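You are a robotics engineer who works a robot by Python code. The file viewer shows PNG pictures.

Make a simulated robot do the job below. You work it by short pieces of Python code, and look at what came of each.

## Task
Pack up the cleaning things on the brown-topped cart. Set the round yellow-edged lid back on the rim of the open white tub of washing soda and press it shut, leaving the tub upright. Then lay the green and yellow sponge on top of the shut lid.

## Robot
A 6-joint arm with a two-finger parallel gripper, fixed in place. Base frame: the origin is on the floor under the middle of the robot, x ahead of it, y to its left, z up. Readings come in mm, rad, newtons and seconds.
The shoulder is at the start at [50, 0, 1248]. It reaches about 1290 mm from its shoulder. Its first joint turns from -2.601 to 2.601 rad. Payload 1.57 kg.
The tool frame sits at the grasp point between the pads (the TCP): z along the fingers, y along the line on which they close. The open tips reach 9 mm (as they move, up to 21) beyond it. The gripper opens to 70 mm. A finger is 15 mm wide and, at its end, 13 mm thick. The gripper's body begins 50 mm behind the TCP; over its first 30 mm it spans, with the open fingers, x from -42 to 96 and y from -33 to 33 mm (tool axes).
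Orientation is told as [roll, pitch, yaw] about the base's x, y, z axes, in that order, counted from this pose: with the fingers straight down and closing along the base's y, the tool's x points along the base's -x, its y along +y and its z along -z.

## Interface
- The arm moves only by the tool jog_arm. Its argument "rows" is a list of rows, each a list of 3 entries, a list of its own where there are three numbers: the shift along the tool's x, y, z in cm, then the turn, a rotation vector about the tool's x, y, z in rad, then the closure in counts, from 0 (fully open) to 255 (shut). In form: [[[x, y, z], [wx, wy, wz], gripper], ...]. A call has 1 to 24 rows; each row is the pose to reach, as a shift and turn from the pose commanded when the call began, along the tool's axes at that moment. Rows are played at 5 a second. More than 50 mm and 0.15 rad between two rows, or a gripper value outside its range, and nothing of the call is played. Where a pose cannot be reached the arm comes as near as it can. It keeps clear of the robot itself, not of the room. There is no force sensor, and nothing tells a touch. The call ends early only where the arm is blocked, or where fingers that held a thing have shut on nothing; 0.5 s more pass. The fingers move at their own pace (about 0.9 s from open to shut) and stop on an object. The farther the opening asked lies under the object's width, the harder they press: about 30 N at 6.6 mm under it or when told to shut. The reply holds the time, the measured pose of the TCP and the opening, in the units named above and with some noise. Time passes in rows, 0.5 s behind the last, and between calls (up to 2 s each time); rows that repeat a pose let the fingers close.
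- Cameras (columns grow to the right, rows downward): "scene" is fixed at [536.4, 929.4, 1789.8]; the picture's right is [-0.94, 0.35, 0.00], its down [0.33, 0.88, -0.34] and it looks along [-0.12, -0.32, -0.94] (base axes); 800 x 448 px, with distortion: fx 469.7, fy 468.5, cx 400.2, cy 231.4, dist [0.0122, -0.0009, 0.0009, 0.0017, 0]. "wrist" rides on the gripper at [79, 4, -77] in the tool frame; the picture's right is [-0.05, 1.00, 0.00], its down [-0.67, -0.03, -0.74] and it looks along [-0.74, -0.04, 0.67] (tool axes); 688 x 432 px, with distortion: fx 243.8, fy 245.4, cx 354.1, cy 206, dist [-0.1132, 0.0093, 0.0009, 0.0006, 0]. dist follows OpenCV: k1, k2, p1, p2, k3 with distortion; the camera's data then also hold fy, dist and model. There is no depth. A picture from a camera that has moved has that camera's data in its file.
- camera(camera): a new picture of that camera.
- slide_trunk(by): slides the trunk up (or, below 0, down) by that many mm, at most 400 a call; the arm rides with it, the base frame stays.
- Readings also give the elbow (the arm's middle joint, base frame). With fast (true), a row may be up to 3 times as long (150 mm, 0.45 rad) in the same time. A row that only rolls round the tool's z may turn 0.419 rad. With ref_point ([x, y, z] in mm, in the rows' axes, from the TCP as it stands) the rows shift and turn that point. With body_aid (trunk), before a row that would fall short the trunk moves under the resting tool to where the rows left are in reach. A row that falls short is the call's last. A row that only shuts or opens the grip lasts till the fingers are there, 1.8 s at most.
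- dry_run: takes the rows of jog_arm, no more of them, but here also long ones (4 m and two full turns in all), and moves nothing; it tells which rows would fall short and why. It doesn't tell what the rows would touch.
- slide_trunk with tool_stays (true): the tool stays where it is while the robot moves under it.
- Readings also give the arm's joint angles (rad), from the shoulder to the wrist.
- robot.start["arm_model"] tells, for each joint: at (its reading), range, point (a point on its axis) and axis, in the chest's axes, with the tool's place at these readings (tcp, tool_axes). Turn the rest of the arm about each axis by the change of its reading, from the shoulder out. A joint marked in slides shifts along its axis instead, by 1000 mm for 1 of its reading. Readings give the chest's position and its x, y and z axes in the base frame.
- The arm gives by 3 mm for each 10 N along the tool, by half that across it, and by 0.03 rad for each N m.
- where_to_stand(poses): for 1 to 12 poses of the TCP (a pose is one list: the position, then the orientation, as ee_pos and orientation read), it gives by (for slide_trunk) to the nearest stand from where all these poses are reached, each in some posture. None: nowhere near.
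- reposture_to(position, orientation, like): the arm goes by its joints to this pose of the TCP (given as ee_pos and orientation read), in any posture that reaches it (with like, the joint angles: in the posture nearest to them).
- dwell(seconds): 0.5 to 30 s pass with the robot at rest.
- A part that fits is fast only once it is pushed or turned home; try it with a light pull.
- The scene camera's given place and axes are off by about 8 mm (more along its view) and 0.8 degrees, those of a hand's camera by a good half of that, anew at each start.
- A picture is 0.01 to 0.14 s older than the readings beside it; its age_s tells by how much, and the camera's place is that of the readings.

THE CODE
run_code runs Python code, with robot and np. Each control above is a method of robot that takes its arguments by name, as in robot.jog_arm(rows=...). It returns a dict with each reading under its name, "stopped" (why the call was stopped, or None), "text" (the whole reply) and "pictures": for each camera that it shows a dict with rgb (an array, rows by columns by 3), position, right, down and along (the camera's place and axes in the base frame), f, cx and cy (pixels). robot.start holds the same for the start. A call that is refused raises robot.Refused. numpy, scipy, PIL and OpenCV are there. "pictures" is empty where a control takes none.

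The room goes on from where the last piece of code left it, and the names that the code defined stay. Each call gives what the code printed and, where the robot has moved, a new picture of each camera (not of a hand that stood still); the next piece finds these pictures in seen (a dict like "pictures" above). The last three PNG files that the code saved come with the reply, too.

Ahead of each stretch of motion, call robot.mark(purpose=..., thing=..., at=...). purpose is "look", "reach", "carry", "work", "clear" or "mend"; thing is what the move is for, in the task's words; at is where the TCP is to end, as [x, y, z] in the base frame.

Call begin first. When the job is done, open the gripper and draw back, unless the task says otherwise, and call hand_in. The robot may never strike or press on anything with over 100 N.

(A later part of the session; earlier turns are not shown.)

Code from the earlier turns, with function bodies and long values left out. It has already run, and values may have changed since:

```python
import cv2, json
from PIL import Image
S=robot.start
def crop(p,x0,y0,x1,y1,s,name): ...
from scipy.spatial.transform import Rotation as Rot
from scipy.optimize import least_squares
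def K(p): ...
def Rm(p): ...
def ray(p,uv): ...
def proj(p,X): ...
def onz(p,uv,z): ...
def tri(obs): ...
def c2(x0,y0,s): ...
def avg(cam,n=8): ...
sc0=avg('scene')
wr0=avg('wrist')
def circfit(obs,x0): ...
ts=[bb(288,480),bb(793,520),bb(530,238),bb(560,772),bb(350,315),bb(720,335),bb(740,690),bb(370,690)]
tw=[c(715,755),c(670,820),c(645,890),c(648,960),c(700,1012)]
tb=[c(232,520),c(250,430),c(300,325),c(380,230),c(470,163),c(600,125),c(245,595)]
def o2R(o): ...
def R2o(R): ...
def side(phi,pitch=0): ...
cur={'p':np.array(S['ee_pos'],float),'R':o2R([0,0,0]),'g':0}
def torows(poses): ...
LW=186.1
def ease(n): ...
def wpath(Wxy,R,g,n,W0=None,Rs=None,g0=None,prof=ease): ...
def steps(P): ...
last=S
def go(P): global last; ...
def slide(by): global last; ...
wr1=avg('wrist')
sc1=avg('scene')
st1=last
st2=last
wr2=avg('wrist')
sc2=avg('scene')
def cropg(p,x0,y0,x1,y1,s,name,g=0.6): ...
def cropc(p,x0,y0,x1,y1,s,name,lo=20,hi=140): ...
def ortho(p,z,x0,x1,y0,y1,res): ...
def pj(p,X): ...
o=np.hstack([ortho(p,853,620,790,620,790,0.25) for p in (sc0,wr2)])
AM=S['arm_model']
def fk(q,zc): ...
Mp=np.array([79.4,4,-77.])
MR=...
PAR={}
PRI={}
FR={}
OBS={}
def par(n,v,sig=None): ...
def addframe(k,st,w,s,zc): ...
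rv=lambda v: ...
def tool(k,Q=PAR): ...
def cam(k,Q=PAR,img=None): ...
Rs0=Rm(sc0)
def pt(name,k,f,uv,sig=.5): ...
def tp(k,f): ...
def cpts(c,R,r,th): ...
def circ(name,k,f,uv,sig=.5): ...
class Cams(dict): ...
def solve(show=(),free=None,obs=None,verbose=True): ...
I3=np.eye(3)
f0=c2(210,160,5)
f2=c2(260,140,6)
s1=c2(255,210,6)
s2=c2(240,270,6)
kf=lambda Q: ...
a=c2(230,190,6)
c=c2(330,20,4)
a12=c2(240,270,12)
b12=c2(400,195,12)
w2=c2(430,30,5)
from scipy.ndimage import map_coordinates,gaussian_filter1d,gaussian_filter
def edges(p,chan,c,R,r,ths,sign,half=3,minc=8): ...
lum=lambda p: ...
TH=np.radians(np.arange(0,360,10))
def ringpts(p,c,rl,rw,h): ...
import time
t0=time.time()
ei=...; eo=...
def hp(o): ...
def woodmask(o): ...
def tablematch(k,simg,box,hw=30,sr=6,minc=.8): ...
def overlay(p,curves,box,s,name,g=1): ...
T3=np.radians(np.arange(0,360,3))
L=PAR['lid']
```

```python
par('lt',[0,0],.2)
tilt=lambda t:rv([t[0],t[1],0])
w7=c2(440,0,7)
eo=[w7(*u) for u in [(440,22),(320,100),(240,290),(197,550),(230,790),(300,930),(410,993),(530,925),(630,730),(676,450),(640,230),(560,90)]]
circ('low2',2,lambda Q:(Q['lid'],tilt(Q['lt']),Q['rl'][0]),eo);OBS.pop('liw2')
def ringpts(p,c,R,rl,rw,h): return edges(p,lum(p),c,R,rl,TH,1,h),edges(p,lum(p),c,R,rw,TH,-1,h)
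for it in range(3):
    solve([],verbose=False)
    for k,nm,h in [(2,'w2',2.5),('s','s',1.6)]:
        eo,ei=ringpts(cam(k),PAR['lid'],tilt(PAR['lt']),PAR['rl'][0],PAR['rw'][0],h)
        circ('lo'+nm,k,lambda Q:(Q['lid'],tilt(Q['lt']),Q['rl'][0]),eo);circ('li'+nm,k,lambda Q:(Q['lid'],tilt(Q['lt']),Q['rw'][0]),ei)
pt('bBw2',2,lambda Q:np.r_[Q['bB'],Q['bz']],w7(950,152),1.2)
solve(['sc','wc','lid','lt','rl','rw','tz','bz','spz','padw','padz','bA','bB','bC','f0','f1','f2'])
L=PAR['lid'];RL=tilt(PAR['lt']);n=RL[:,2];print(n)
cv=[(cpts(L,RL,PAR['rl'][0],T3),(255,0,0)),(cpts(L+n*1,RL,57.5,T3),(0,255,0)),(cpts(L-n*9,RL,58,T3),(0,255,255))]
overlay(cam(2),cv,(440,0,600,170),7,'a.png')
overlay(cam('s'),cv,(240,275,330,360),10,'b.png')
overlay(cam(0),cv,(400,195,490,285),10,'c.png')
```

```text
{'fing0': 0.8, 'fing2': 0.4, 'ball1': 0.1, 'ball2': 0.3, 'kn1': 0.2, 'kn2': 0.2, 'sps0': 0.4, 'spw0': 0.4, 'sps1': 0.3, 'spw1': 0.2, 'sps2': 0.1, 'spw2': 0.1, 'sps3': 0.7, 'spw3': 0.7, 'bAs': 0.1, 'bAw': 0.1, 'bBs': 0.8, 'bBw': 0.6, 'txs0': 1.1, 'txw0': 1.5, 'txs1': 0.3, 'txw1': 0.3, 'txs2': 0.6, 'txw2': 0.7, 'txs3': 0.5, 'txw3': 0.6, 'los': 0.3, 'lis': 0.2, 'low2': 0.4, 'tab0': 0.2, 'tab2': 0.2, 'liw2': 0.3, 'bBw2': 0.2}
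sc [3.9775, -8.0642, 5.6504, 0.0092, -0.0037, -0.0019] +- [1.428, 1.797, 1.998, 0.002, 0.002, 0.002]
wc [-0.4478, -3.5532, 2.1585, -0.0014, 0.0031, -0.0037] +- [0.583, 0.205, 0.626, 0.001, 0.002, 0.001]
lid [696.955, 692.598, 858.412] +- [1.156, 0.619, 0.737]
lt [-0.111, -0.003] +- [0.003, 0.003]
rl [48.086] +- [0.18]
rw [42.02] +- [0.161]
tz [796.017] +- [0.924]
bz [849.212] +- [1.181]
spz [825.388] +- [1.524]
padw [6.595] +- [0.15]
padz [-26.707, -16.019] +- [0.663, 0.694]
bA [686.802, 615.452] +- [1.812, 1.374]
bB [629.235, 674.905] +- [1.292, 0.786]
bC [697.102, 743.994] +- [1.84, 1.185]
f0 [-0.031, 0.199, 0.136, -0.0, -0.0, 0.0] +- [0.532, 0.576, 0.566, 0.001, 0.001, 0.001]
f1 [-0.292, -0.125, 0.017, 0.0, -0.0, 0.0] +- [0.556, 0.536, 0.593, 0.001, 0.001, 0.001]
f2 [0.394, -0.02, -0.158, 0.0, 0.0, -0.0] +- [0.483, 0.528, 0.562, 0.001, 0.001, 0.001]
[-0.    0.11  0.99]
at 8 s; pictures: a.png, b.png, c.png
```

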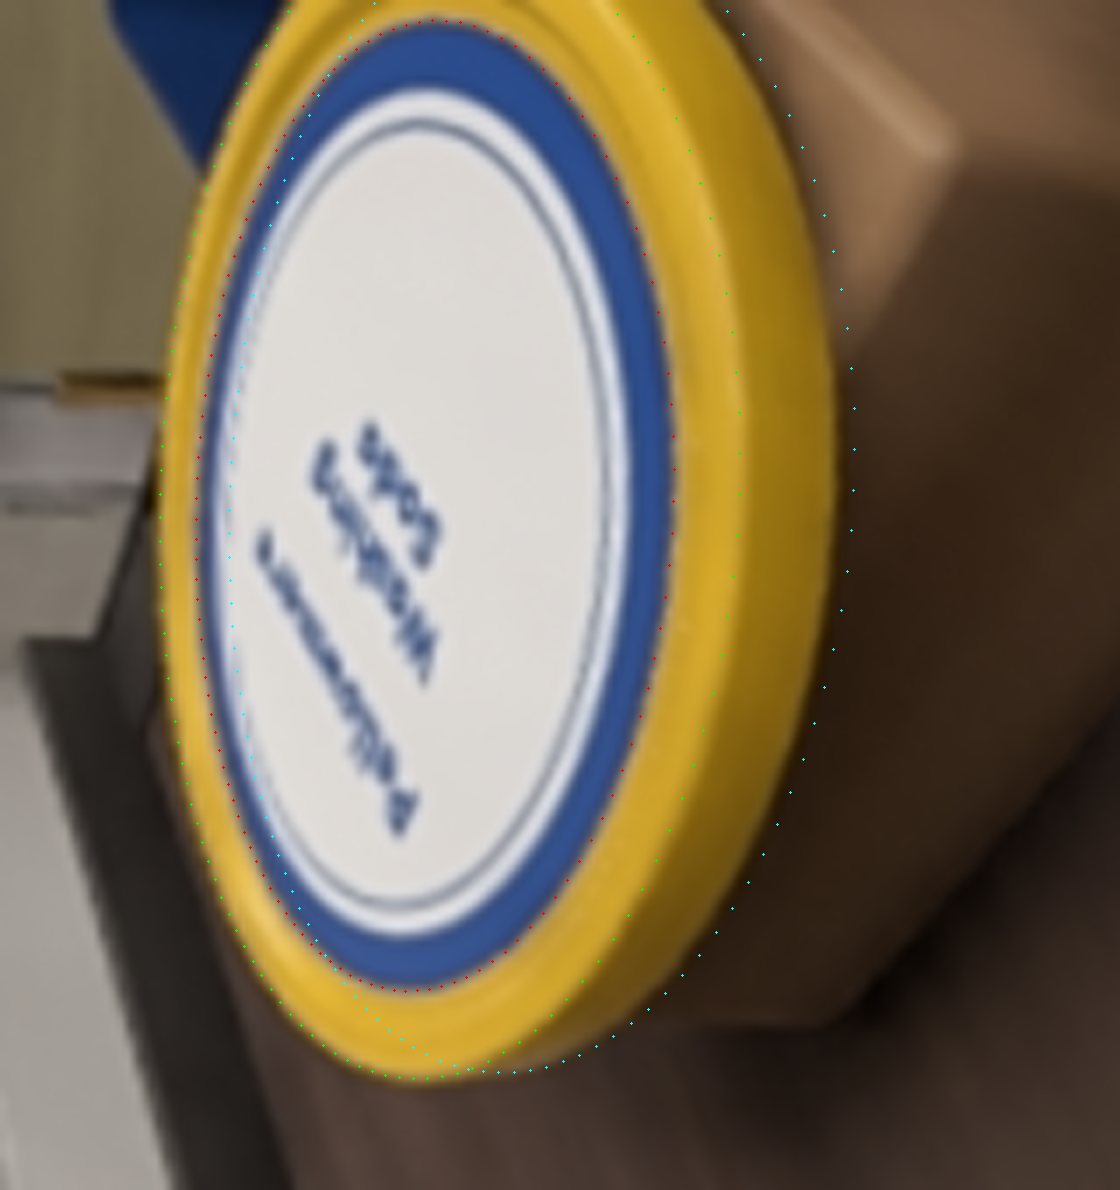

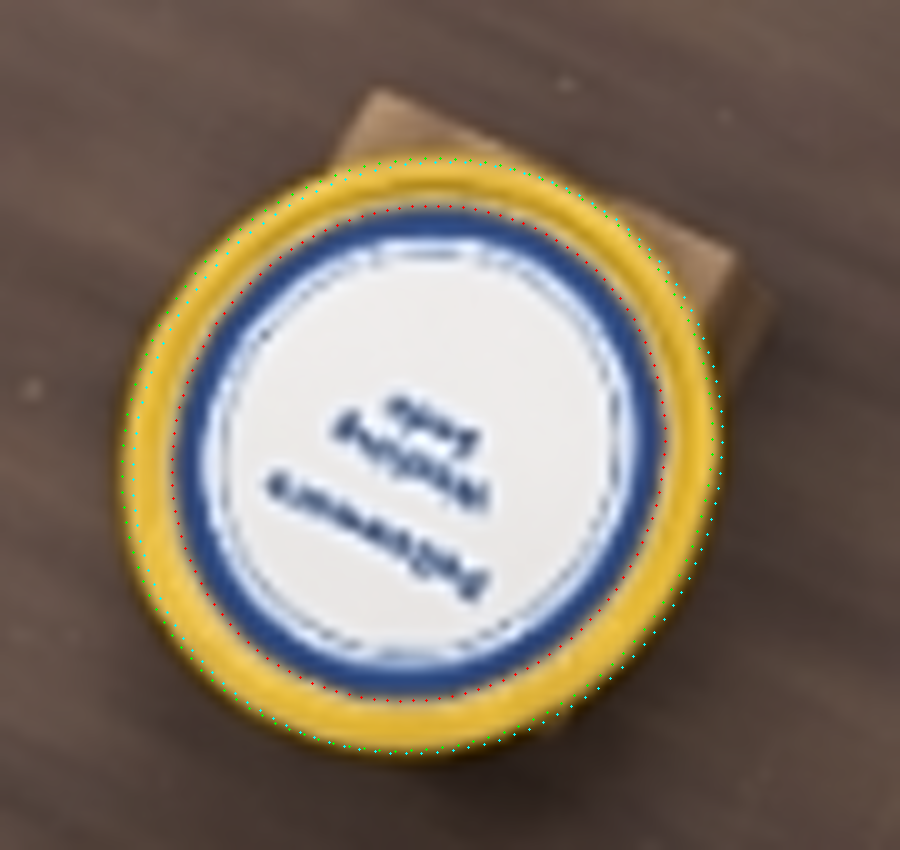

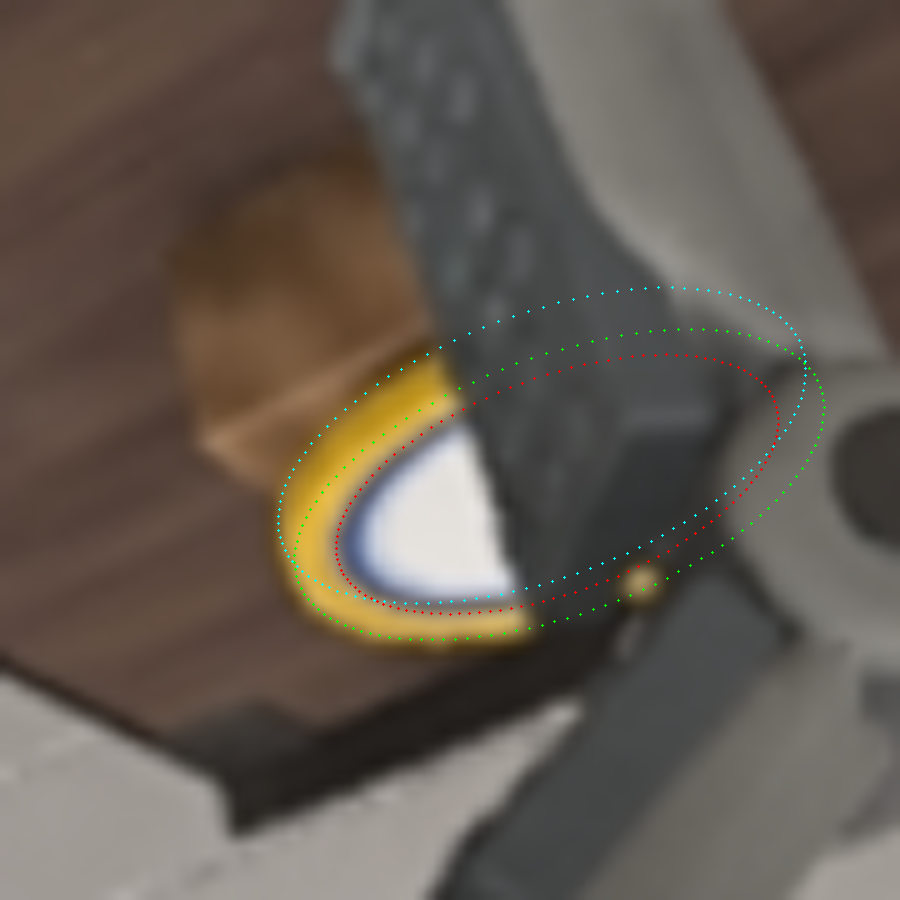

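```python
cs=cam('s',img=sc1)
t,R=tool(1);W=t-LW*R[:,2];u=W-[50,0,W[2]];rad=np.linalg.norm(u);u/=rad;v=np.cross([0,0,1],u);print(W,rad)
def rect(r,hw,hh):
    c=W-u*(rad-r);s=np.linspace(-1,1,25)[:,None];Z=np.array([0,0,1.])
    return np.vstack([c+v*hw*s+Z*hh,c+v*hw*s-Z*hh,c+v*hw+Z*hh*s,c-v*hw+Z*hh*s])
overlay(cs,[(rect(630,42,42),(255,0,0))],(400,0,520,130),8,'a.png',.6)
t,R=tool(0);W0=t-LW*R[:,2];ax=np.array([.8676,-.4972,0])
overlay(cam('s'),[(W0+ax*np.arange(-50,51,10)[:,None],(255,0,0))],(380,0,490,130),8,'b.png',.8)
t,R=tool(2)
P=np.array([[x,y,z] for x in(-6.6,6.6) for y in(-15.7,15.7) for z in (-16,0,10,15,19.7)]+[[x,y,z] for x in(7.5,) for y in(-28.7,28.7) for z in (0,10,15,19.7)])
overlay(cam(2),[(t+P@R.T,(255,0,0))],(285,150,445,250),8,'c.png',.8)
```

```text
[ 448.82  852.08 1248.15] 940.7980317342435
at 8 s; pictures: a.png, b.png, c.png
```

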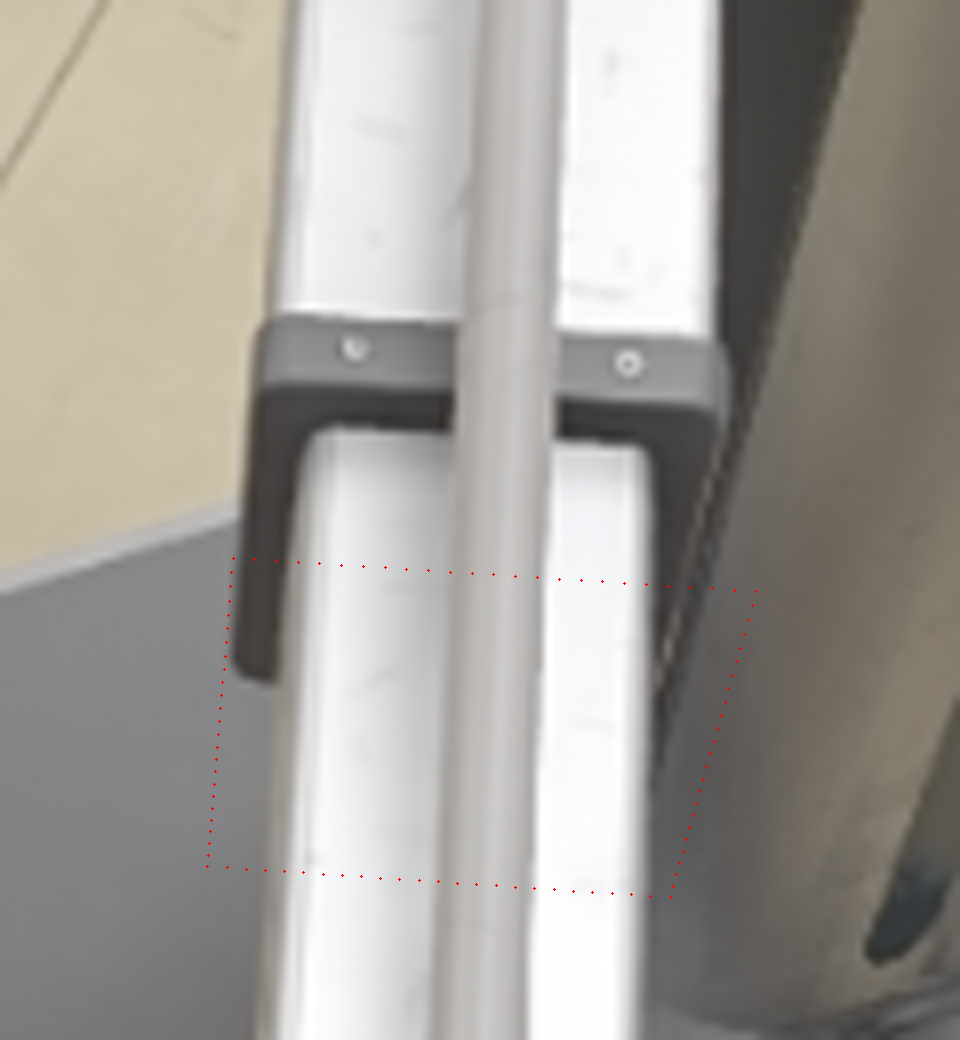

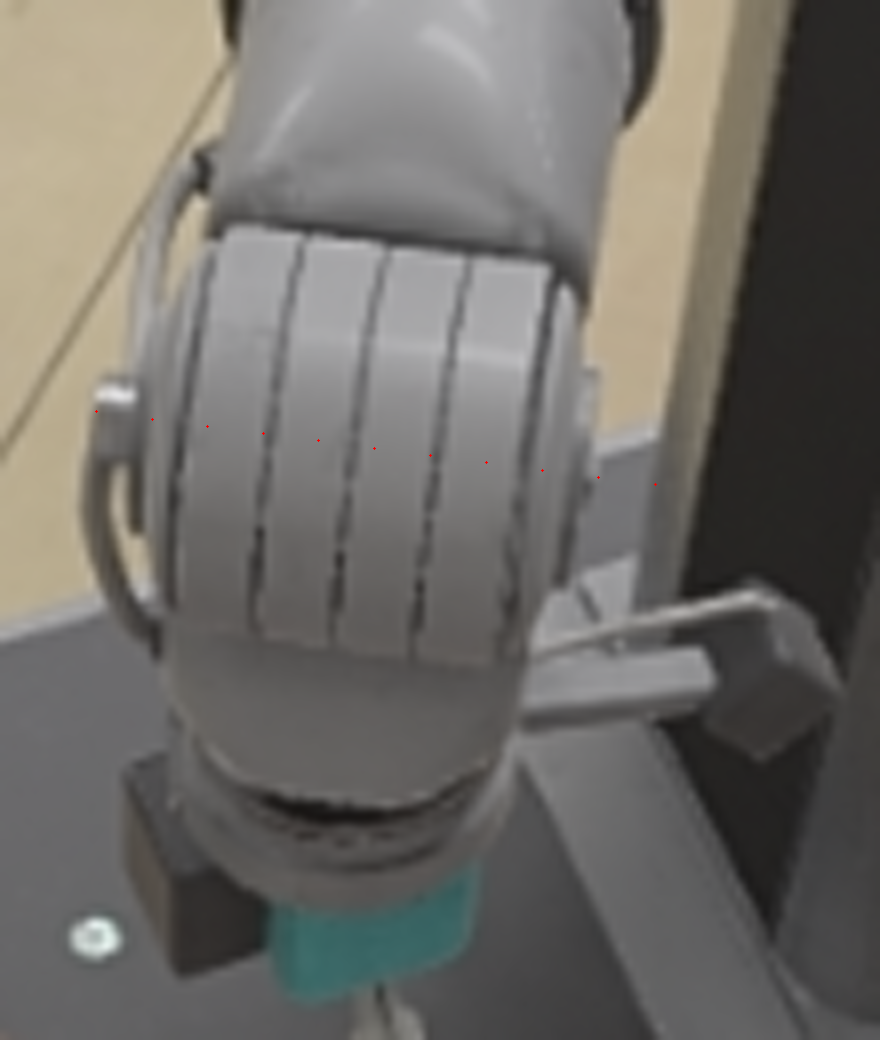

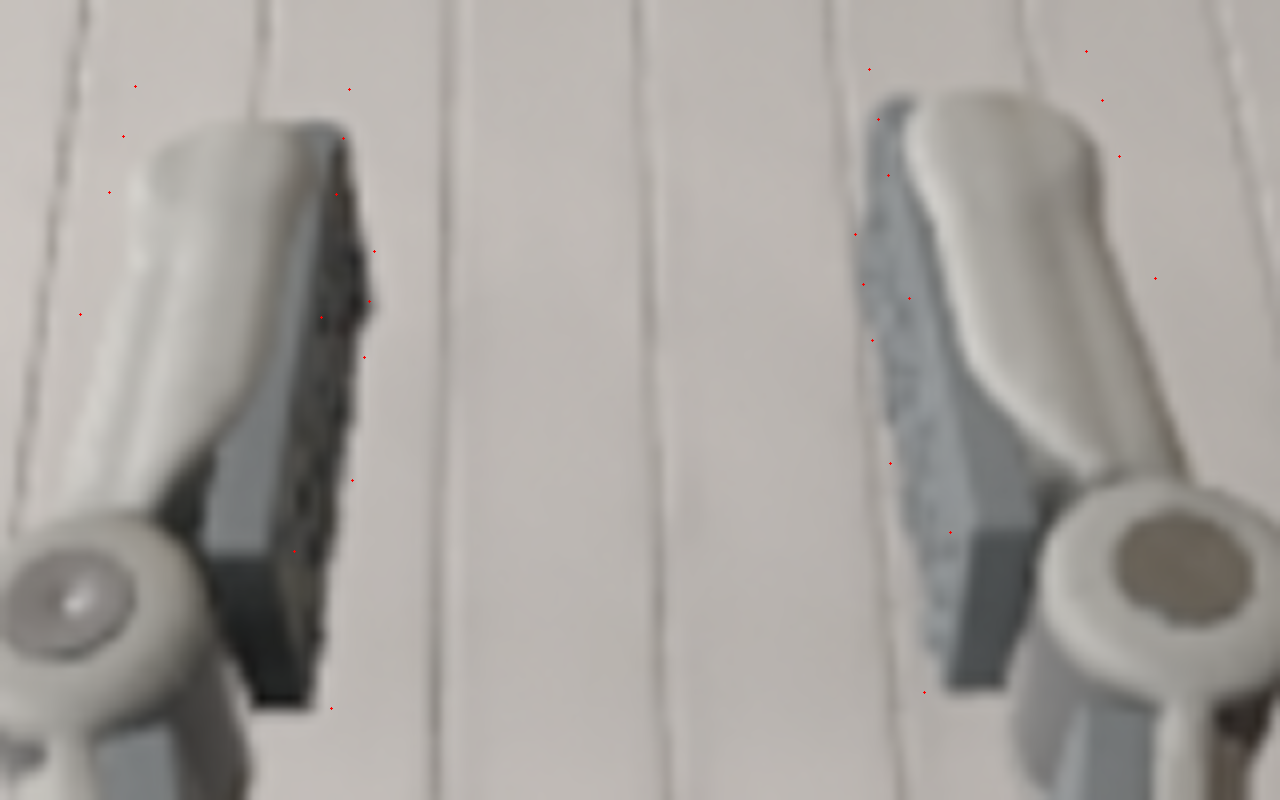

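```python
print(PAR['dop'])
par('dop',.8,1.)
solve(['sc','wc','lid','lt','rl','tz','bz','padw','padz','dop','kn','knuck'],verbose=False)
def intool(k,ck,uv,axis,val):
    t,R=tool(k);p=cam(ck);d=np.atleast_2d(ray(p,uv))@R;o=R.T@(p['position']-t)
    return o+d*((val-o[axis])/d[:,axis])[:,None]
print('tip scene',intool(1,'s',[s1(80,415),s1(66,480)],1,-25),intool(2,'s',[s2(440,308),s2(430,355)],1,-25))
k8=c2(285,150,8)
print('tip wrist 31',intool(2,2,[k8(330,122),k8(260,120),k8(135,180),k8(890,99),k8(980,90),k8(1098,160)],0,6.5))
print('tip wrist 69',intool(0,0,[f0(358,112),f0(310,110),f0(1158,86),f0(1220,74)],0,6.5))
cs=cam('s')
par('tub',[355,990,905]);par('rt',55)
circ('tubs','s',lambda Q:(Q['tub'],I3,Q['rt'][0]),ts,.7);circ('tubw0',0,lambda Q:(Q['tub'],I3,Q['rt'][0]),tw,.8)
par('rb',50);circ('tubb0',0,lambda Q:(np.r_[Q['tub'][:2],Q['tz']],I3,Q['rb'][0]),tb,.8)
solve(['tub','rt','rb'],free=['tub','rt','rb'],obs=['tubs','tubw0','tubb0'])
```

```text
[1.]
sc [3.8087, -7.9492, 5.5596, 0.0094, -0.0033, -0.0013] +- [1.428, 1.796, 1.997, 0.002, 0.002, 0.002]
wc [-0.0443, -3.4832, 2.1026, -0.0014, 0.0025, -0.0033] +- [0.589, 0.206, 0.626, 0.001, 0.002, 0.001]
lid [696.781, 692.349, 858.375] +- [1.155, 0.62, 0.737]
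lt [-0.111, -0.004] +- [0.003, 0.003]
rl [48.093] +- [0.18]
tz [796.0] +- [0.924]
bz [849.169] +- [1.18]
padw [6.626] +- [0.151]
padz [-26.514, -15.773] +- [0.664, 0.695]
dop [1.162] +- [0.209]
kn [7.594, 9.317, -3.342] +- [0.834, 0.397, 0.582]
knuck [6.822, -0.287] +- [1.82, 0.797]
tip scene [[  5.04 -25.    19.26]
 [ -7.46 -25.    18.55]] [[  4.78 -25.    19.91]
 [ -8.59 -25.    19.63]]
tip wrist 31 [[  6.5  -16.7   17.16]
 [  6.5  -20.99  17.64]
 [  6.5  -27.89  12.58]
 [  6.5   16.74  17.37]
 [  6.5   22.19  17.97]
 [  6.5   28.    11.26]]
tip wrist 69 [[  6.5  -36.35   6.26]
 [  6.5  -41.04   6.83]
 [  6.5   35.73   5.98]
 [  6.5   41.77   7.38]]
{'tubs': 0.3, 'tubw0': 0.3, 'tubb0': 0.5}
tub [353.568, 982.527, 903.188] +- [0.46, 0.583, 0.752]
rt [55.263] +- [0.377]
rb [48.318] +- [0.701]
at 8 s; pictures: none, as the robot has not moved
```

```python
robot.mark(purpose='reach',thing='round yellow-edged lid',at=[637,727,853])
slide(-104.5)
ZC=957.3-104.5
def snap(k):
    addframe(k,last,avg('wrist'),avg('scene'),ZC)
snap(3)
L=PAR['lid'];RL=tilt(PAR['lt']);n=RL[:,2]
cv=[(cpts(L+n*1,RL,57.5,T3),(0,255,0)),(cpts(L-n*8,RL,58,T3),(0,255,255))]
overlay(cam(3),cv,(280,0,480,200),6,'a.png',.7)
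```

```text
time: 10.0
ee_pos: [610.4, 759.2, 853.4]
orientation: [-1.575, -0.002, 1.047]
opening: 31.4
joint angles: [-1.133, 0.0, 0.23, 0.23, -1.574, -1.656, 0.0]
elbow: [407.5, 762.0, 853.8]
trunk travel left (down, up): [-349.0, 621.0]
chest position: [1.0, 0.2, 853.2]
chest axes: [[1.0, 0.0002, 0.0], [-0.0002, 1.0, -0.0001], [0.0, 0.0001, 1.0]]
stopped None cmd [610.77 759.55 852.6 ]
3 [610.4 759.2 853.4] [610.05 758.81 853.67] [609.62 758.14 853.61] [[-1.575, -0.002, 1.047], [-1.5745, -0.0009, 1.0481], [-1.574, -0.0003, 1.0478]]
at 10 s; pictures: scene, wrist, a.png
```

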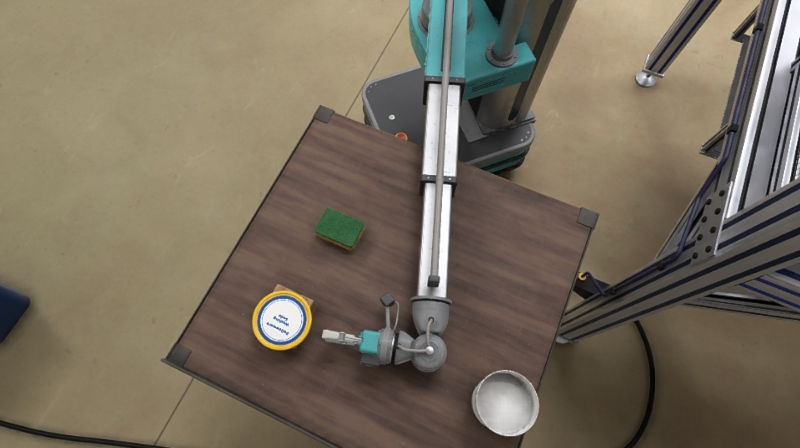

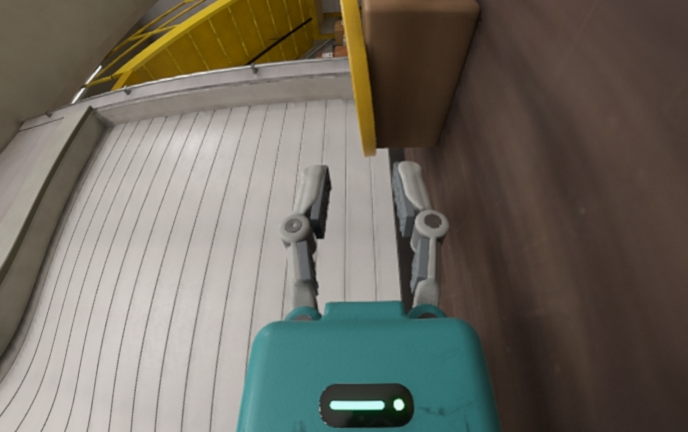

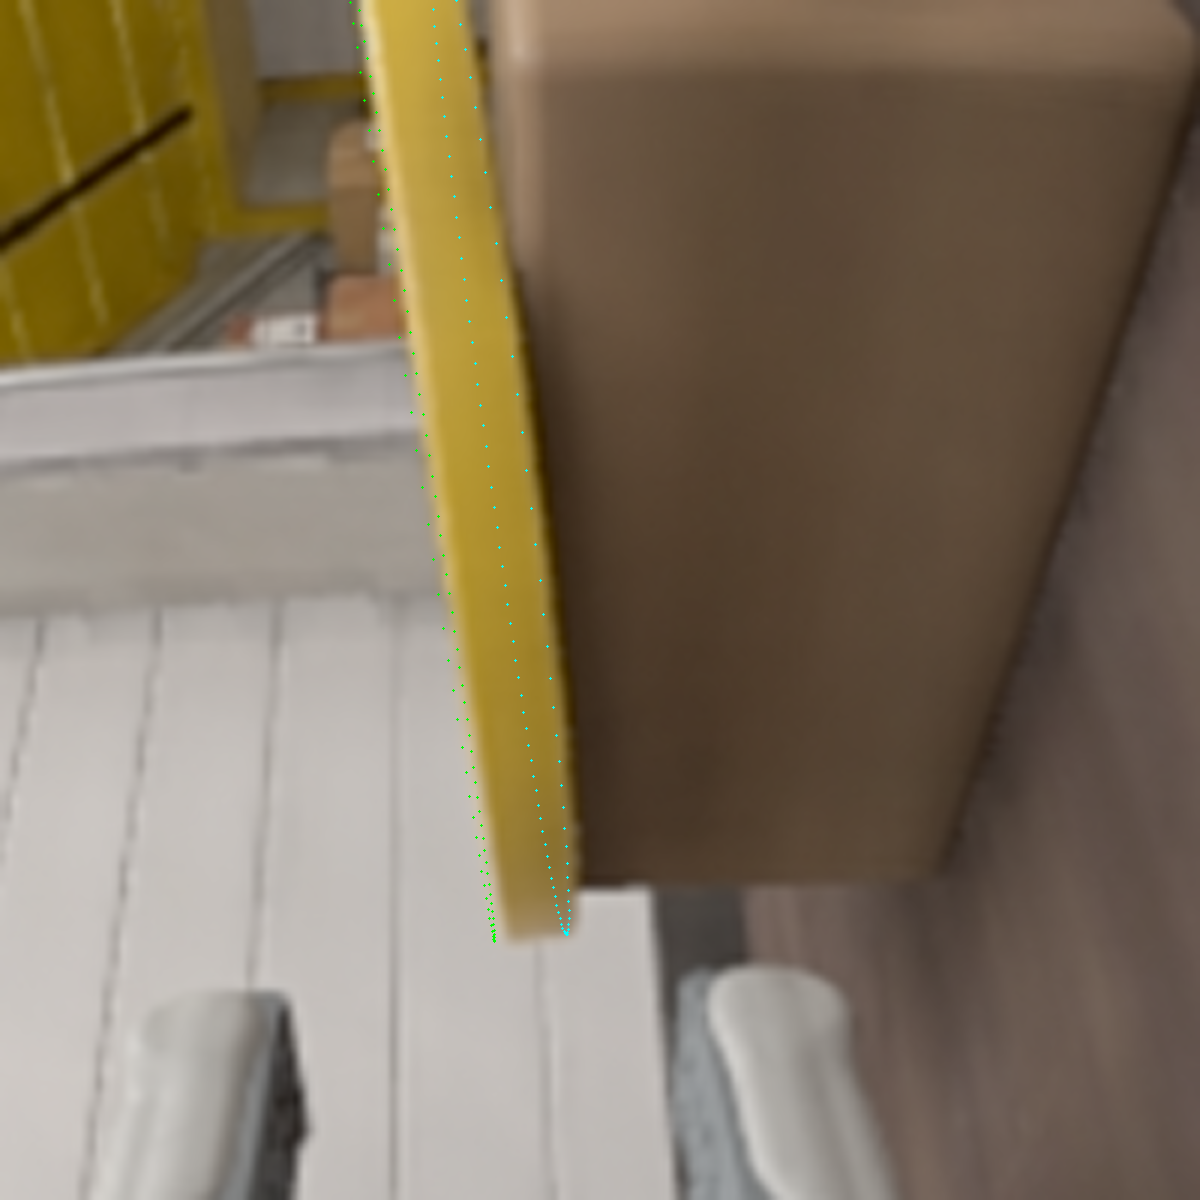

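```python
def sync(k):
    cur['p'],cur['R']=tool(k);cur['p']=cur['p'].copy();cur['W']=cur['p']-LW*cur['R'][:,2]
sync(3)
Rg=side(-30)@rv([0,0,-0.09])
tgt=np.array([696.8,692.0,853])-Rg[:,2]*69.5
P=wpath(tgt-LW*Rg[:,2],Rg,150,6)
P+=[(P[-1][0],P[-1][1],255)]
print(P[-1][0],steps(P))
robot.mark(purpose='reach',thing='round yellow-edged lid',at=[float(x) for x in P[-1][0]])
go(P);snap(4)
cropg(FR[4]['w'],270,20,470,260,5,'a.png',.7)
cropg(FR[4]['s'],240,270,370,370,9,'b.png',.8)
```

```text
[636.61 726.75 852.88] (np.float64(10.001108895598547), 0.02194315797447571)
time: 12.5
ee_pos: [637.5, 726.9, 852.5]
orientation: [-1.57, 0.09, 1.046]
opening: 9.4
joint angles: [-1.091, 0.0, 0.222, 0.222, -1.571, -1.616, -0.089]
elbow: [431.4, 728.3, 855.8]
joints allow a turn about the tool's z of: [2.967, -2.793]
trunk travel left (down, up): [-349.0, 621.0]
chest position: [1.0, 0.2, 853.3]
chest axes: [[1.0, 0.0002, 0.0], [-0.0002, 1.0, -0.0001], [0.0, 0.0001, 1.0]]
stopped None cmd [636.61 726.75 852.88] [-1.571, 0.09, 1.047]
4 [637.5 726.9 852.5] [638.03 727.69 853.81] [637.44 726.15 853.06] [[-1.57, 0.09, 1.046], [-1.5693, 0.0868, 1.0469], [-1.571, 0.0889, 1.0458]]
at 13 s; pictures: scene, wrist, a.png, b.png
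```

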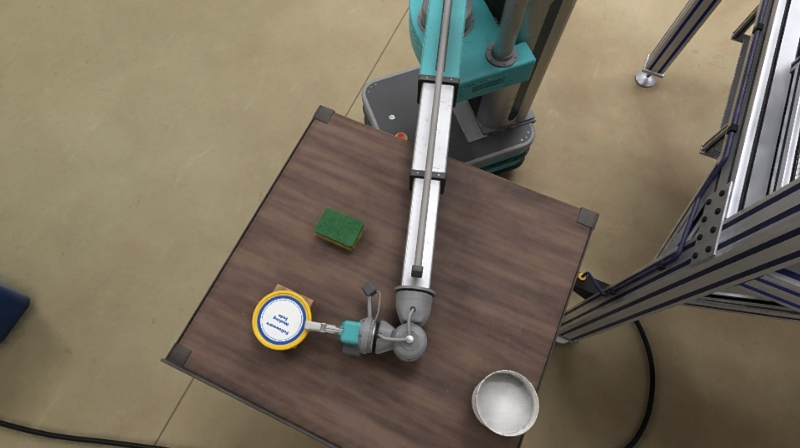

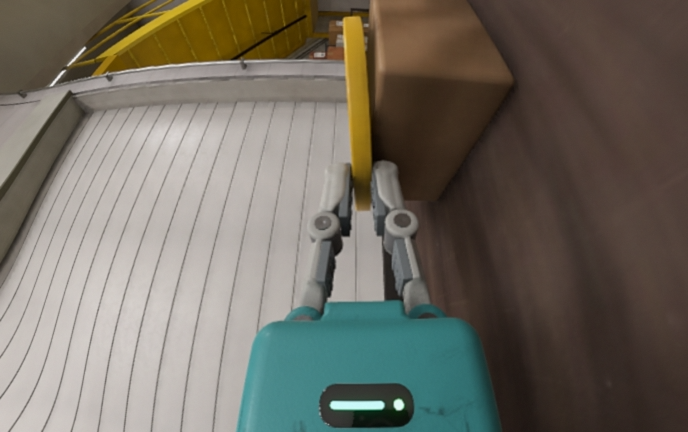

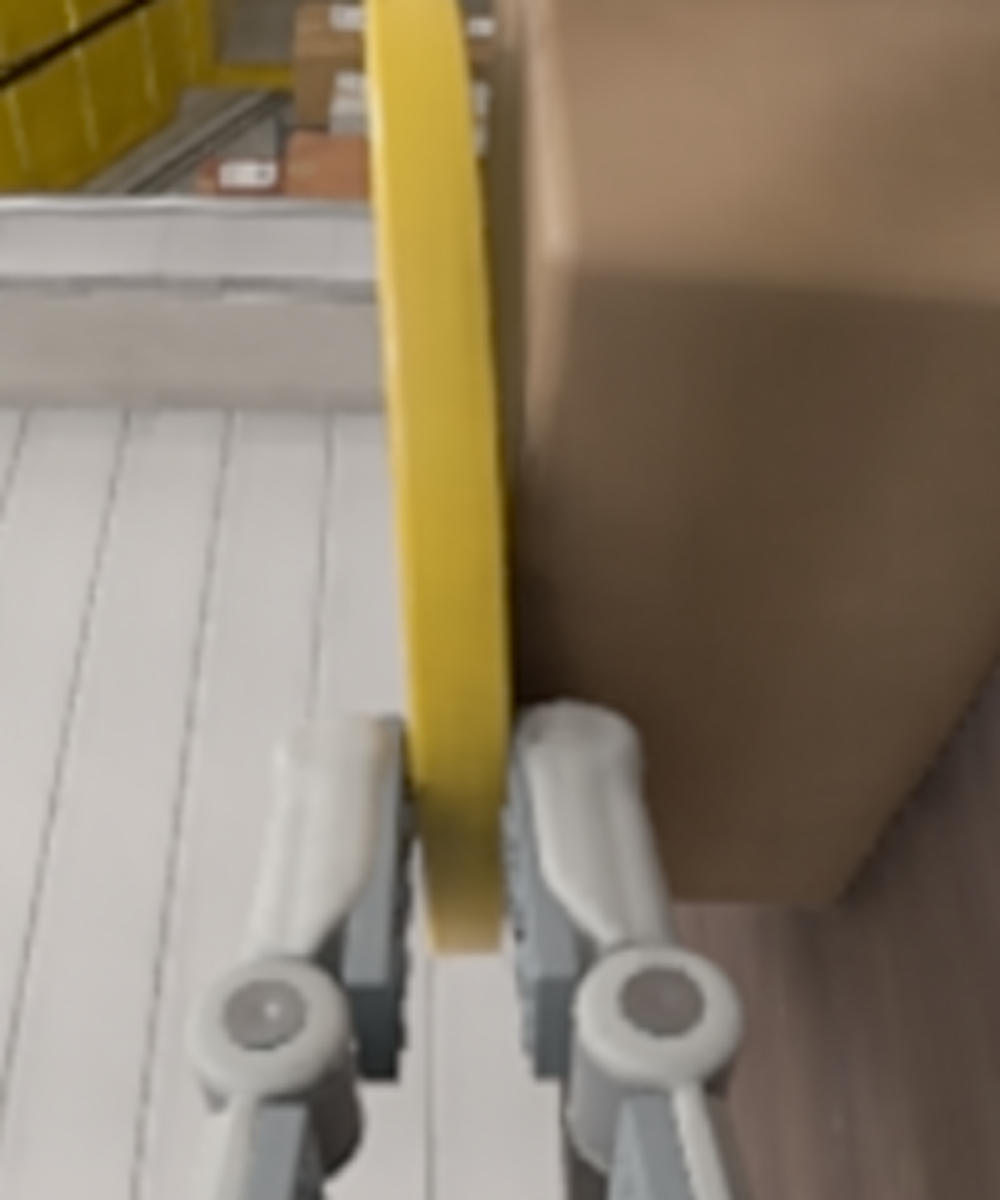

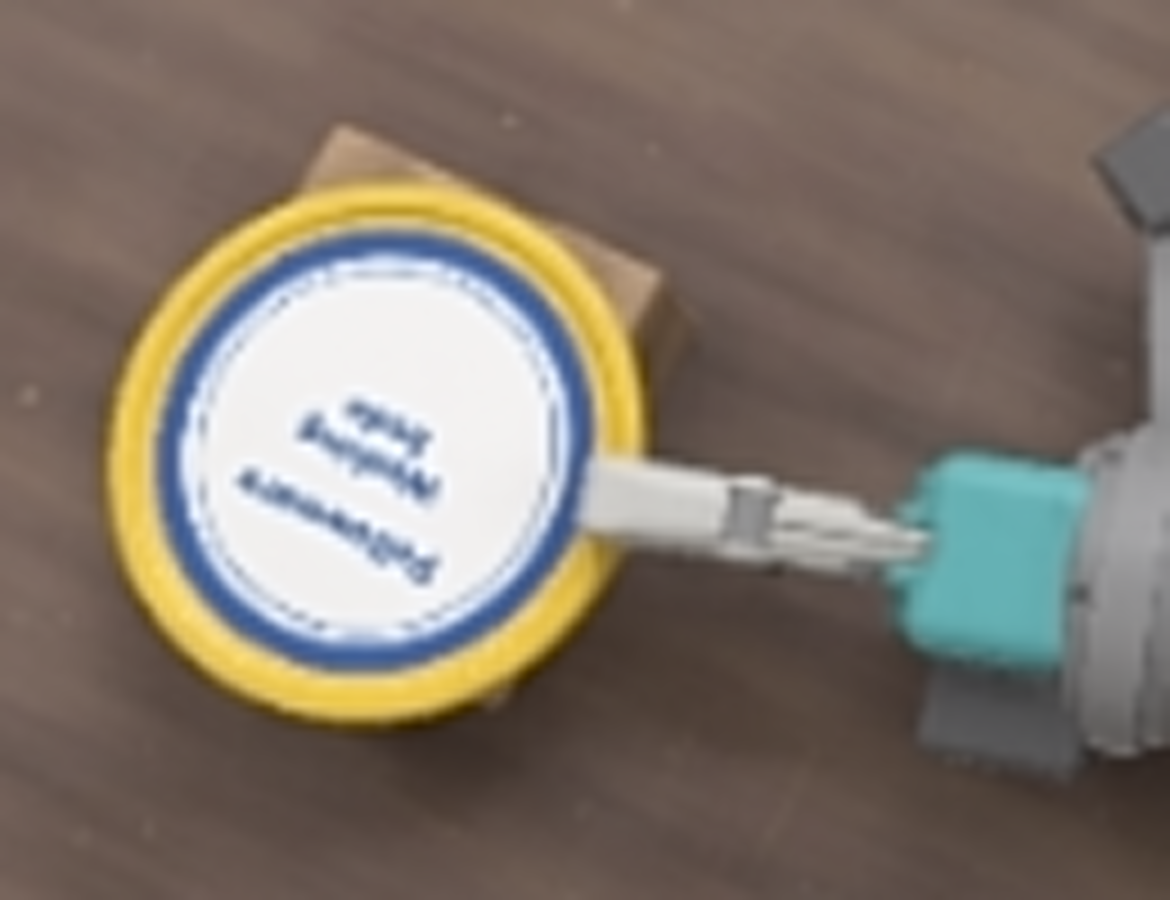

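```python
robot.mark(purpose='carry',thing='round yellow-edged lid',at=[298,943,928])
slide(137);ZC+=137
snap(5)
cropg(FR[5]['w'],270,0,470,260,4,'a.png',.8)
sync(5)
R6=side(35,11);tc=PAR['tub']
W6=tc-R6[:,2]*(LW+69.5)
P=wpath(W6,R6,255,16);print(W6,P[-1][0],steps(P),robot.dry_run(rows=torows(P))['text'])
```

```text
time: 14.6
ee_pos: [637.6, 727.6, 990.5]
orientation: [-1.572, 0.089, 1.044]
opening: 9.3
joint angles: [-1.093, 0.0, 0.223, 0.223, -1.571, -1.616, -0.089]
elbow: [431.6, 731.9, 986.5]
trunk travel left (down, up): [-486.0, 484.0]
chest position: [-0.1, -0.8, 989.5]
chest axes: [[1.0, 0.0001, 0.0], [-0.0001, 1.0, 0.0], [0.0, 0.0, 1.0]]
stopped None cmd [636.61 726.75 989.88]
5 [637.6 727.6 990.5] [637.43 728.01 990.45] [636.9  729.09 990.06] [[-1.572, 0.089, 1.044], [-1.5705, 0.0894, 1.0473], [-1.571, 0.0889, 1.0478]]
[148.04 838.61 951.96] [297.68 943.4  954.69] (np.float64(39.36757746384986), 0.10671897857434408) every row is in reach
at 15 s; pictures: scene, wrist, a.png
```

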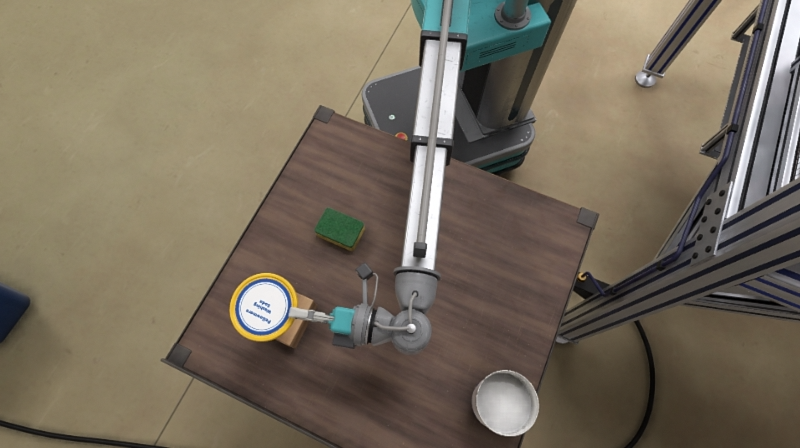

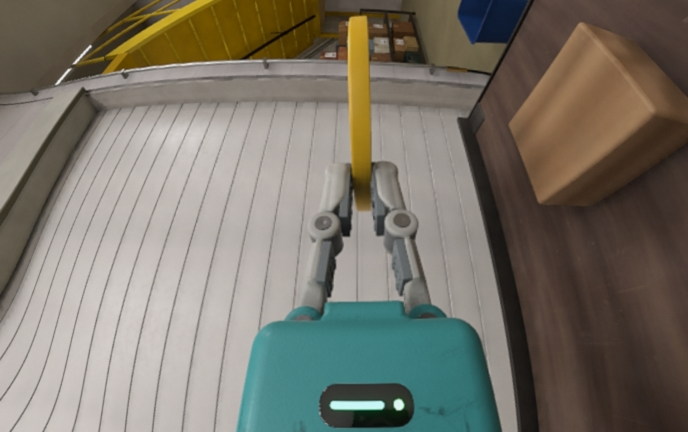

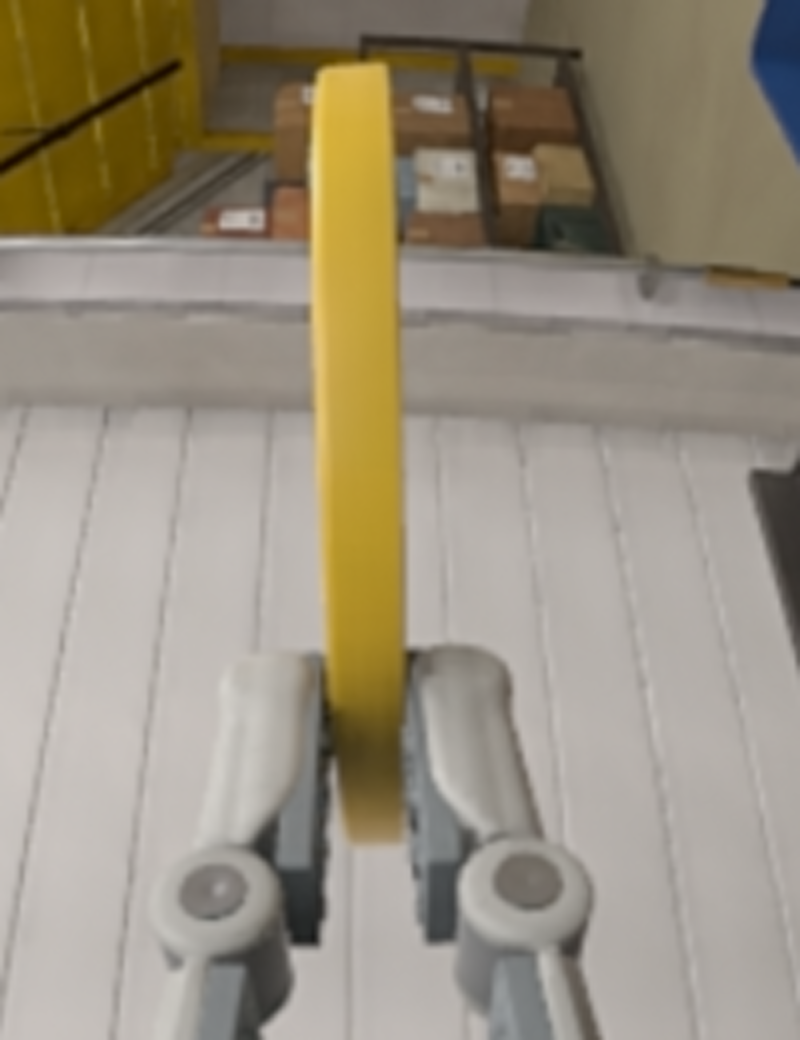

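```python
RT2L=np.array([[1,0,0],[0,0,1],[0,-1,0.]]).T  # lid axes in tool: x, z, -y
par('Ro',58);par('hl',9.2);par('hlab',3.7,.7)
def lidpose(k,Q=PAR):
    v=Q['lh%s'%k];t,R=tool(k,Q);return t+R@v[:3],R@RT2L@tilt(v[3:])
def linepts(chan,q,n,half=3,minc=6):
    s=np.arange(-half,half+.01,.1);L=q[:,None]+n[:,None]*s[None,:,None];out=[];ns=[]
    V=np.stack([map_coordinates(chan[...,c],[L[...,1],L[...,0]],order=3,mode='nearest') for c in range(3)],-1)
    for l,v,nn in zip(L,V,n):
        g=gaussian_filter1d(v,4,order=1,axis=0,mode='nearest')*10;gl=g@[.299,.587,.114];g=np.sqrt(gl**2+.15*((g-gl[:,None])**2).sum(1));j=np.argmax(g)
        if 3<j<len(s)-4 and g[j]>minc and 2<l[j,0]<chan.shape[1]-3 and 2<l[j,1]<chan.shape[0]-3: out.append(l[j]);ns.append(nn)
    return np.array(out),np.array(ns)
T1=np.radians(np.arange(0,360,2))
def cylpts(c,R,r,h,rr=.6): return np.vstack([cpts(c+R[:,2]*h/2,R,r-rr,T1),cpts(c+R[:,2]*(h/2-rr),R,r,T1),cpts(c-R[:,2]*h/2,R,r,T1)])
from scipy.spatial import ConvexHull
def sil(name,ck,img,f,keep=lambda q:np.ones(len(q),bool),step=4,half=3,sig=.5):
    p=cam(ck,img=img);q=pj(p,f(PAR));v=ConvexHull(q).vertices;v=np.r_[v,v[0]];seg=np.diff(q[v],axis=0);ln=np.linalg.norm(seg,axis=1);cl=np.r_[0,np.cumsum(ln)]
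    s=np.arange(0,cl[-1],step);i=np.searchsorted(cl,s,'right')-1;w=((s-cl[i])/ln[i])[:,None];pts=q[v[i]]+seg[i]*w;n=np.c_[seg[i,1],-seg[i,0]]/ln[i,None]
    m=keep(pts);uv,ns=linepts(p['rgbf'],pts[m],n[m],half)
    j=np.argmin(((uv[:,None]-pts[None])**2).sum(2)+100*((ns[:,None]-n[None])**2).sum(2),1);ia,ib,w=v[i[j]],v[i[j]+1],w[j]
    def res(Q,C):
        X=f(Q);return ((pj(C[ck],X[ia]*(1-w)+X[ib]*w)-uv)*ns).sum(1)/sig
    OBS[name]=res;return uv
def fitlid(k,init,its=3,skeep=None):
    par('lh%s'%k,init);f=lambda Q:cylpts(*lidpose(k,Q),Q['Ro'][0],Q['hl'][0])
    ths=np.radians([a for a in range(0,360,10) if abs(a-270)>25])
    def lab(Q,r):
        c,R=lidpose(k,Q);return c+R[:,2]*Q['hlab'][0],R,Q[r][0]
    for it in range(its):
        sil('lsw%s'%k,k,None,f,lambda q:(q[:,1]<158)|(q[:,1]>q[:,1].max()-1),step=3,half=4 if it==0 else 2.5)
        p=cam('s',img=FR[k]['s'])
        for r,sg in(('rl',1),('rw',-1)):
            circ('l%s%s'%(r,k),'s',lambda Q,r=r:lab(Q,r),edges(p,lum(p),*lab(PAR,r),ths,sg,2.2 if it==0 else 1.6))
        solve([],free=['lh%s'%k,'hl'],obs=['lsw%s'%k,'lrl%s'%k,'lrw%s'%k],verbose=False)
def ballobs(k):
    p=cam('s',img=FR[k]['s']);t,R=tool(k);W=t-LW*R[:,2];u=W-[50,0,W[2]];ax=np.cross(R[:,2],u);ax/=np.linalg.norm(ax);at=R.T@ax
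    f=tp(k,lambda Q:at*Q['ball'][0]+[0,0,-LW]);q=pj(p,f(PAR))[0]
    for it in range(2):
        th=np.radians([-50,-30,-10,10,30,50,70,90,110,130,225]);n=np.c_[np.cos(th),np.sin(th)];r=7.7*p['f']/((f(PAR)-p['position'])@p['along'])
        e,_=linepts(p['rgbf'],q+n*r,n,2)
        q=least_squares(lambda x:np.linalg.norm(e-x[:2],axis=1)-x[2],[*q,r],loss='soft_l1',f_scale=.3).x[:2]
    print('ball',k,q-pj(p,f(PAR))[0]);pt('ball%s'%k,'s',f,q,.3)
for k in(3,4,5): ballobs(k)
for k in(4,5): fitlid(k,[0,0,69.5,0,0])
tablematch(5,sc0,(450,950,600,1100))
solve(['sc','wc','lh4','lh5','Ro','hl','hlab','rl','tz','tub','rt','f4','f5'])
overlay(cam(5),[(cylpts(*lidpose(5),PAR['Ro'][0],PAR['hl'][0]),(255,0,0))],(300,0,420,230),5,'a.png')
```

```text
ball 3 [-0.37 -0.08]
ball 4 [-0.15 -0.24]
ball 5 [-0.4  -0.78]
5 2 [-0.55 -0.86] [0.06 0.15]
{'fing0': 0.8, 'fing2': 0.3, 'ball1': 0.2, 'ball2': 0.2, 'kn1': 0.2, 'kn2': 0.1, 'sps0': 0.4, 'spw0': 0.4, 'sps1': 0.4, 'spw1': 0.2, 'sps2': 0.1, 'spw2': 0.1, 'sps3': 0.7, 'spw3': 0.7, 'bAs': 0.0, 'bAw': 0.1, 'bBs': 0.8, 'bBw': 0.6, 'txs0': 1.1, 'txw0': 1.5, 'txs1': 0.3, 'txw1': 0.3, 'txs2': 0.6, 'txw2': 0.7, 'txs3': 0.5, 'txw3': 0.6, 'los': 0.3, 'lis': 0.2, 'low2': 0.4, 'tab0': 0.2, 'tab2': 0.2, 'liw2': 0.3, 'bBw2': 0.2, 'tubs': 0.3, 'tubw0': 0.3, 'tubb0': 0.5, 'ball3': 0.2, 'ball4': 0.2, 'ball5': 0.1, 'lsw4': 0.6, 'lrl4': 0.2, 'lrw4': 0.2, 'lsw5': 0.8, 'lrl5': 0.2, 'lrw5': 0.2, 'tab5': 0.1}
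sc [3.8909, -7.4161, 5.2096, 0.0098, -0.0031, -0.0014] +- [1.325, 1.467, 1.521, 0.002, 0.002, 0.002]
wc [0.1931, -3.445, 2.1602, -0.0015, 0.0022, -0.0031] +- [0.541, 0.19, 0.51, 0.001, 0.002, 0.001]
lh4 [0.768, -0.943, 68.912, 0.03, -0.02] +- [0.529, 0.306, 0.64, 0.004, 0.004]
lh5 [0.909, 2.285, 68.55, -0.027, -0.023] +- [0.522, 0.346, 0.636, 0.004, 0.005]
Ro [57.486] +- [0.247]
hl [8.831] +- [0.05]
hlab [3.915] +- [0.674]
rl [48.121] +- [0.128]
tz [795.695] +- [0.715]
tub [353.378, 982.899, 902.906] +- [0.773, 0.95, 0.953]
rt [55.297] +- [0.4]
f4 [0.054, 0.001, 0.01, 0.0, -0.0, 0.0] +- [0.402, 0.389, 0.573, 0.001, 0.001, 0.001]
f5 [0.005, -0.943, 0.309, 0.0, -0.0, -0.0] +- [0.377, 0.371, 0.507, 0.001, 0.001, 0.001]
at 15 s; pictures: a.png
```

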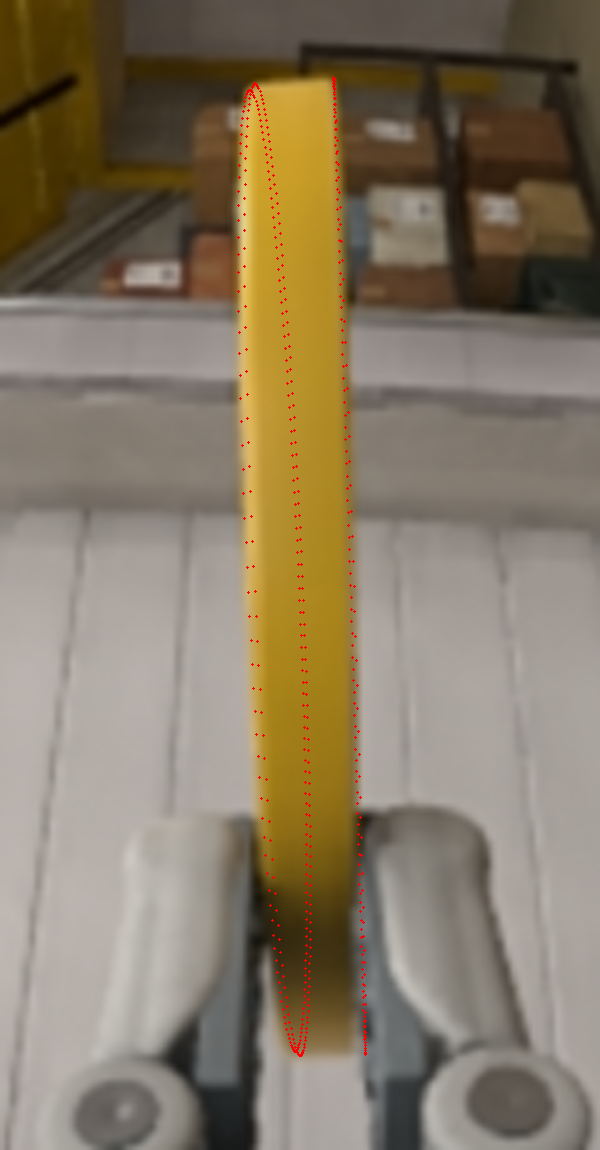

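```python
sync(5)
R6=side(35,8);tc=PAR['tub']
W6=tc-R6[:,2]*(LW+67)
P=wpath(W6,R6,255,15);print(W6,P[-1][0],steps(P))
robot.mark(purpose='carry',thing='round yellow-edged lid',at=[299,945,928])
go(P);snap(6)
cropg(FR[6]['w'],300,0,640,260,4,'a.png',.9)
cropg(FR[6]['s'],450,300,640,448,7,'b.png',.9)
```

```text
[148.07 839.14 938.13] [299.03 944.84 964.6 ] (np.float64(41.971222281315555), 0.1138260995728893)
time: 17.9
ee_pos: [299.2, 945.1, 964.6]
orientation: [-1.429, 0.001, 2.18]
opening: 9.3
joint angles: [-1.454, 0.0, 0.183, 0.183, -1.384, -0.853, -0.124]
elbow: [135.2, 744.2, 988.6]
joints allow a turn about the tool's z of: [3.142, -2.793]
trunk travel left (down, up): [-486.0, 484.0]
chest position: [0.7, 0.7, 990.9]
chest axes: [[1.0, 0.0001, 0.0001], [-0.0001, 1.0, -0.0001], [-0.0001, 0.0001, 1.0]]
stopped None cmd [299.03 944.84 964.6 ] [-1.431, 0.0, 2.182]
6 [299.2 945.1 964.6] [299.27 945.86 964.18] [299.63 945.48 964.  ] [[-1.429, 0.001, 2.18], [-1.4315, -0.0014, 2.1789], [-1.4305, 0.0003, 2.1806]]
at 18 s; pictures: scene, wrist, a.png, b.png
```

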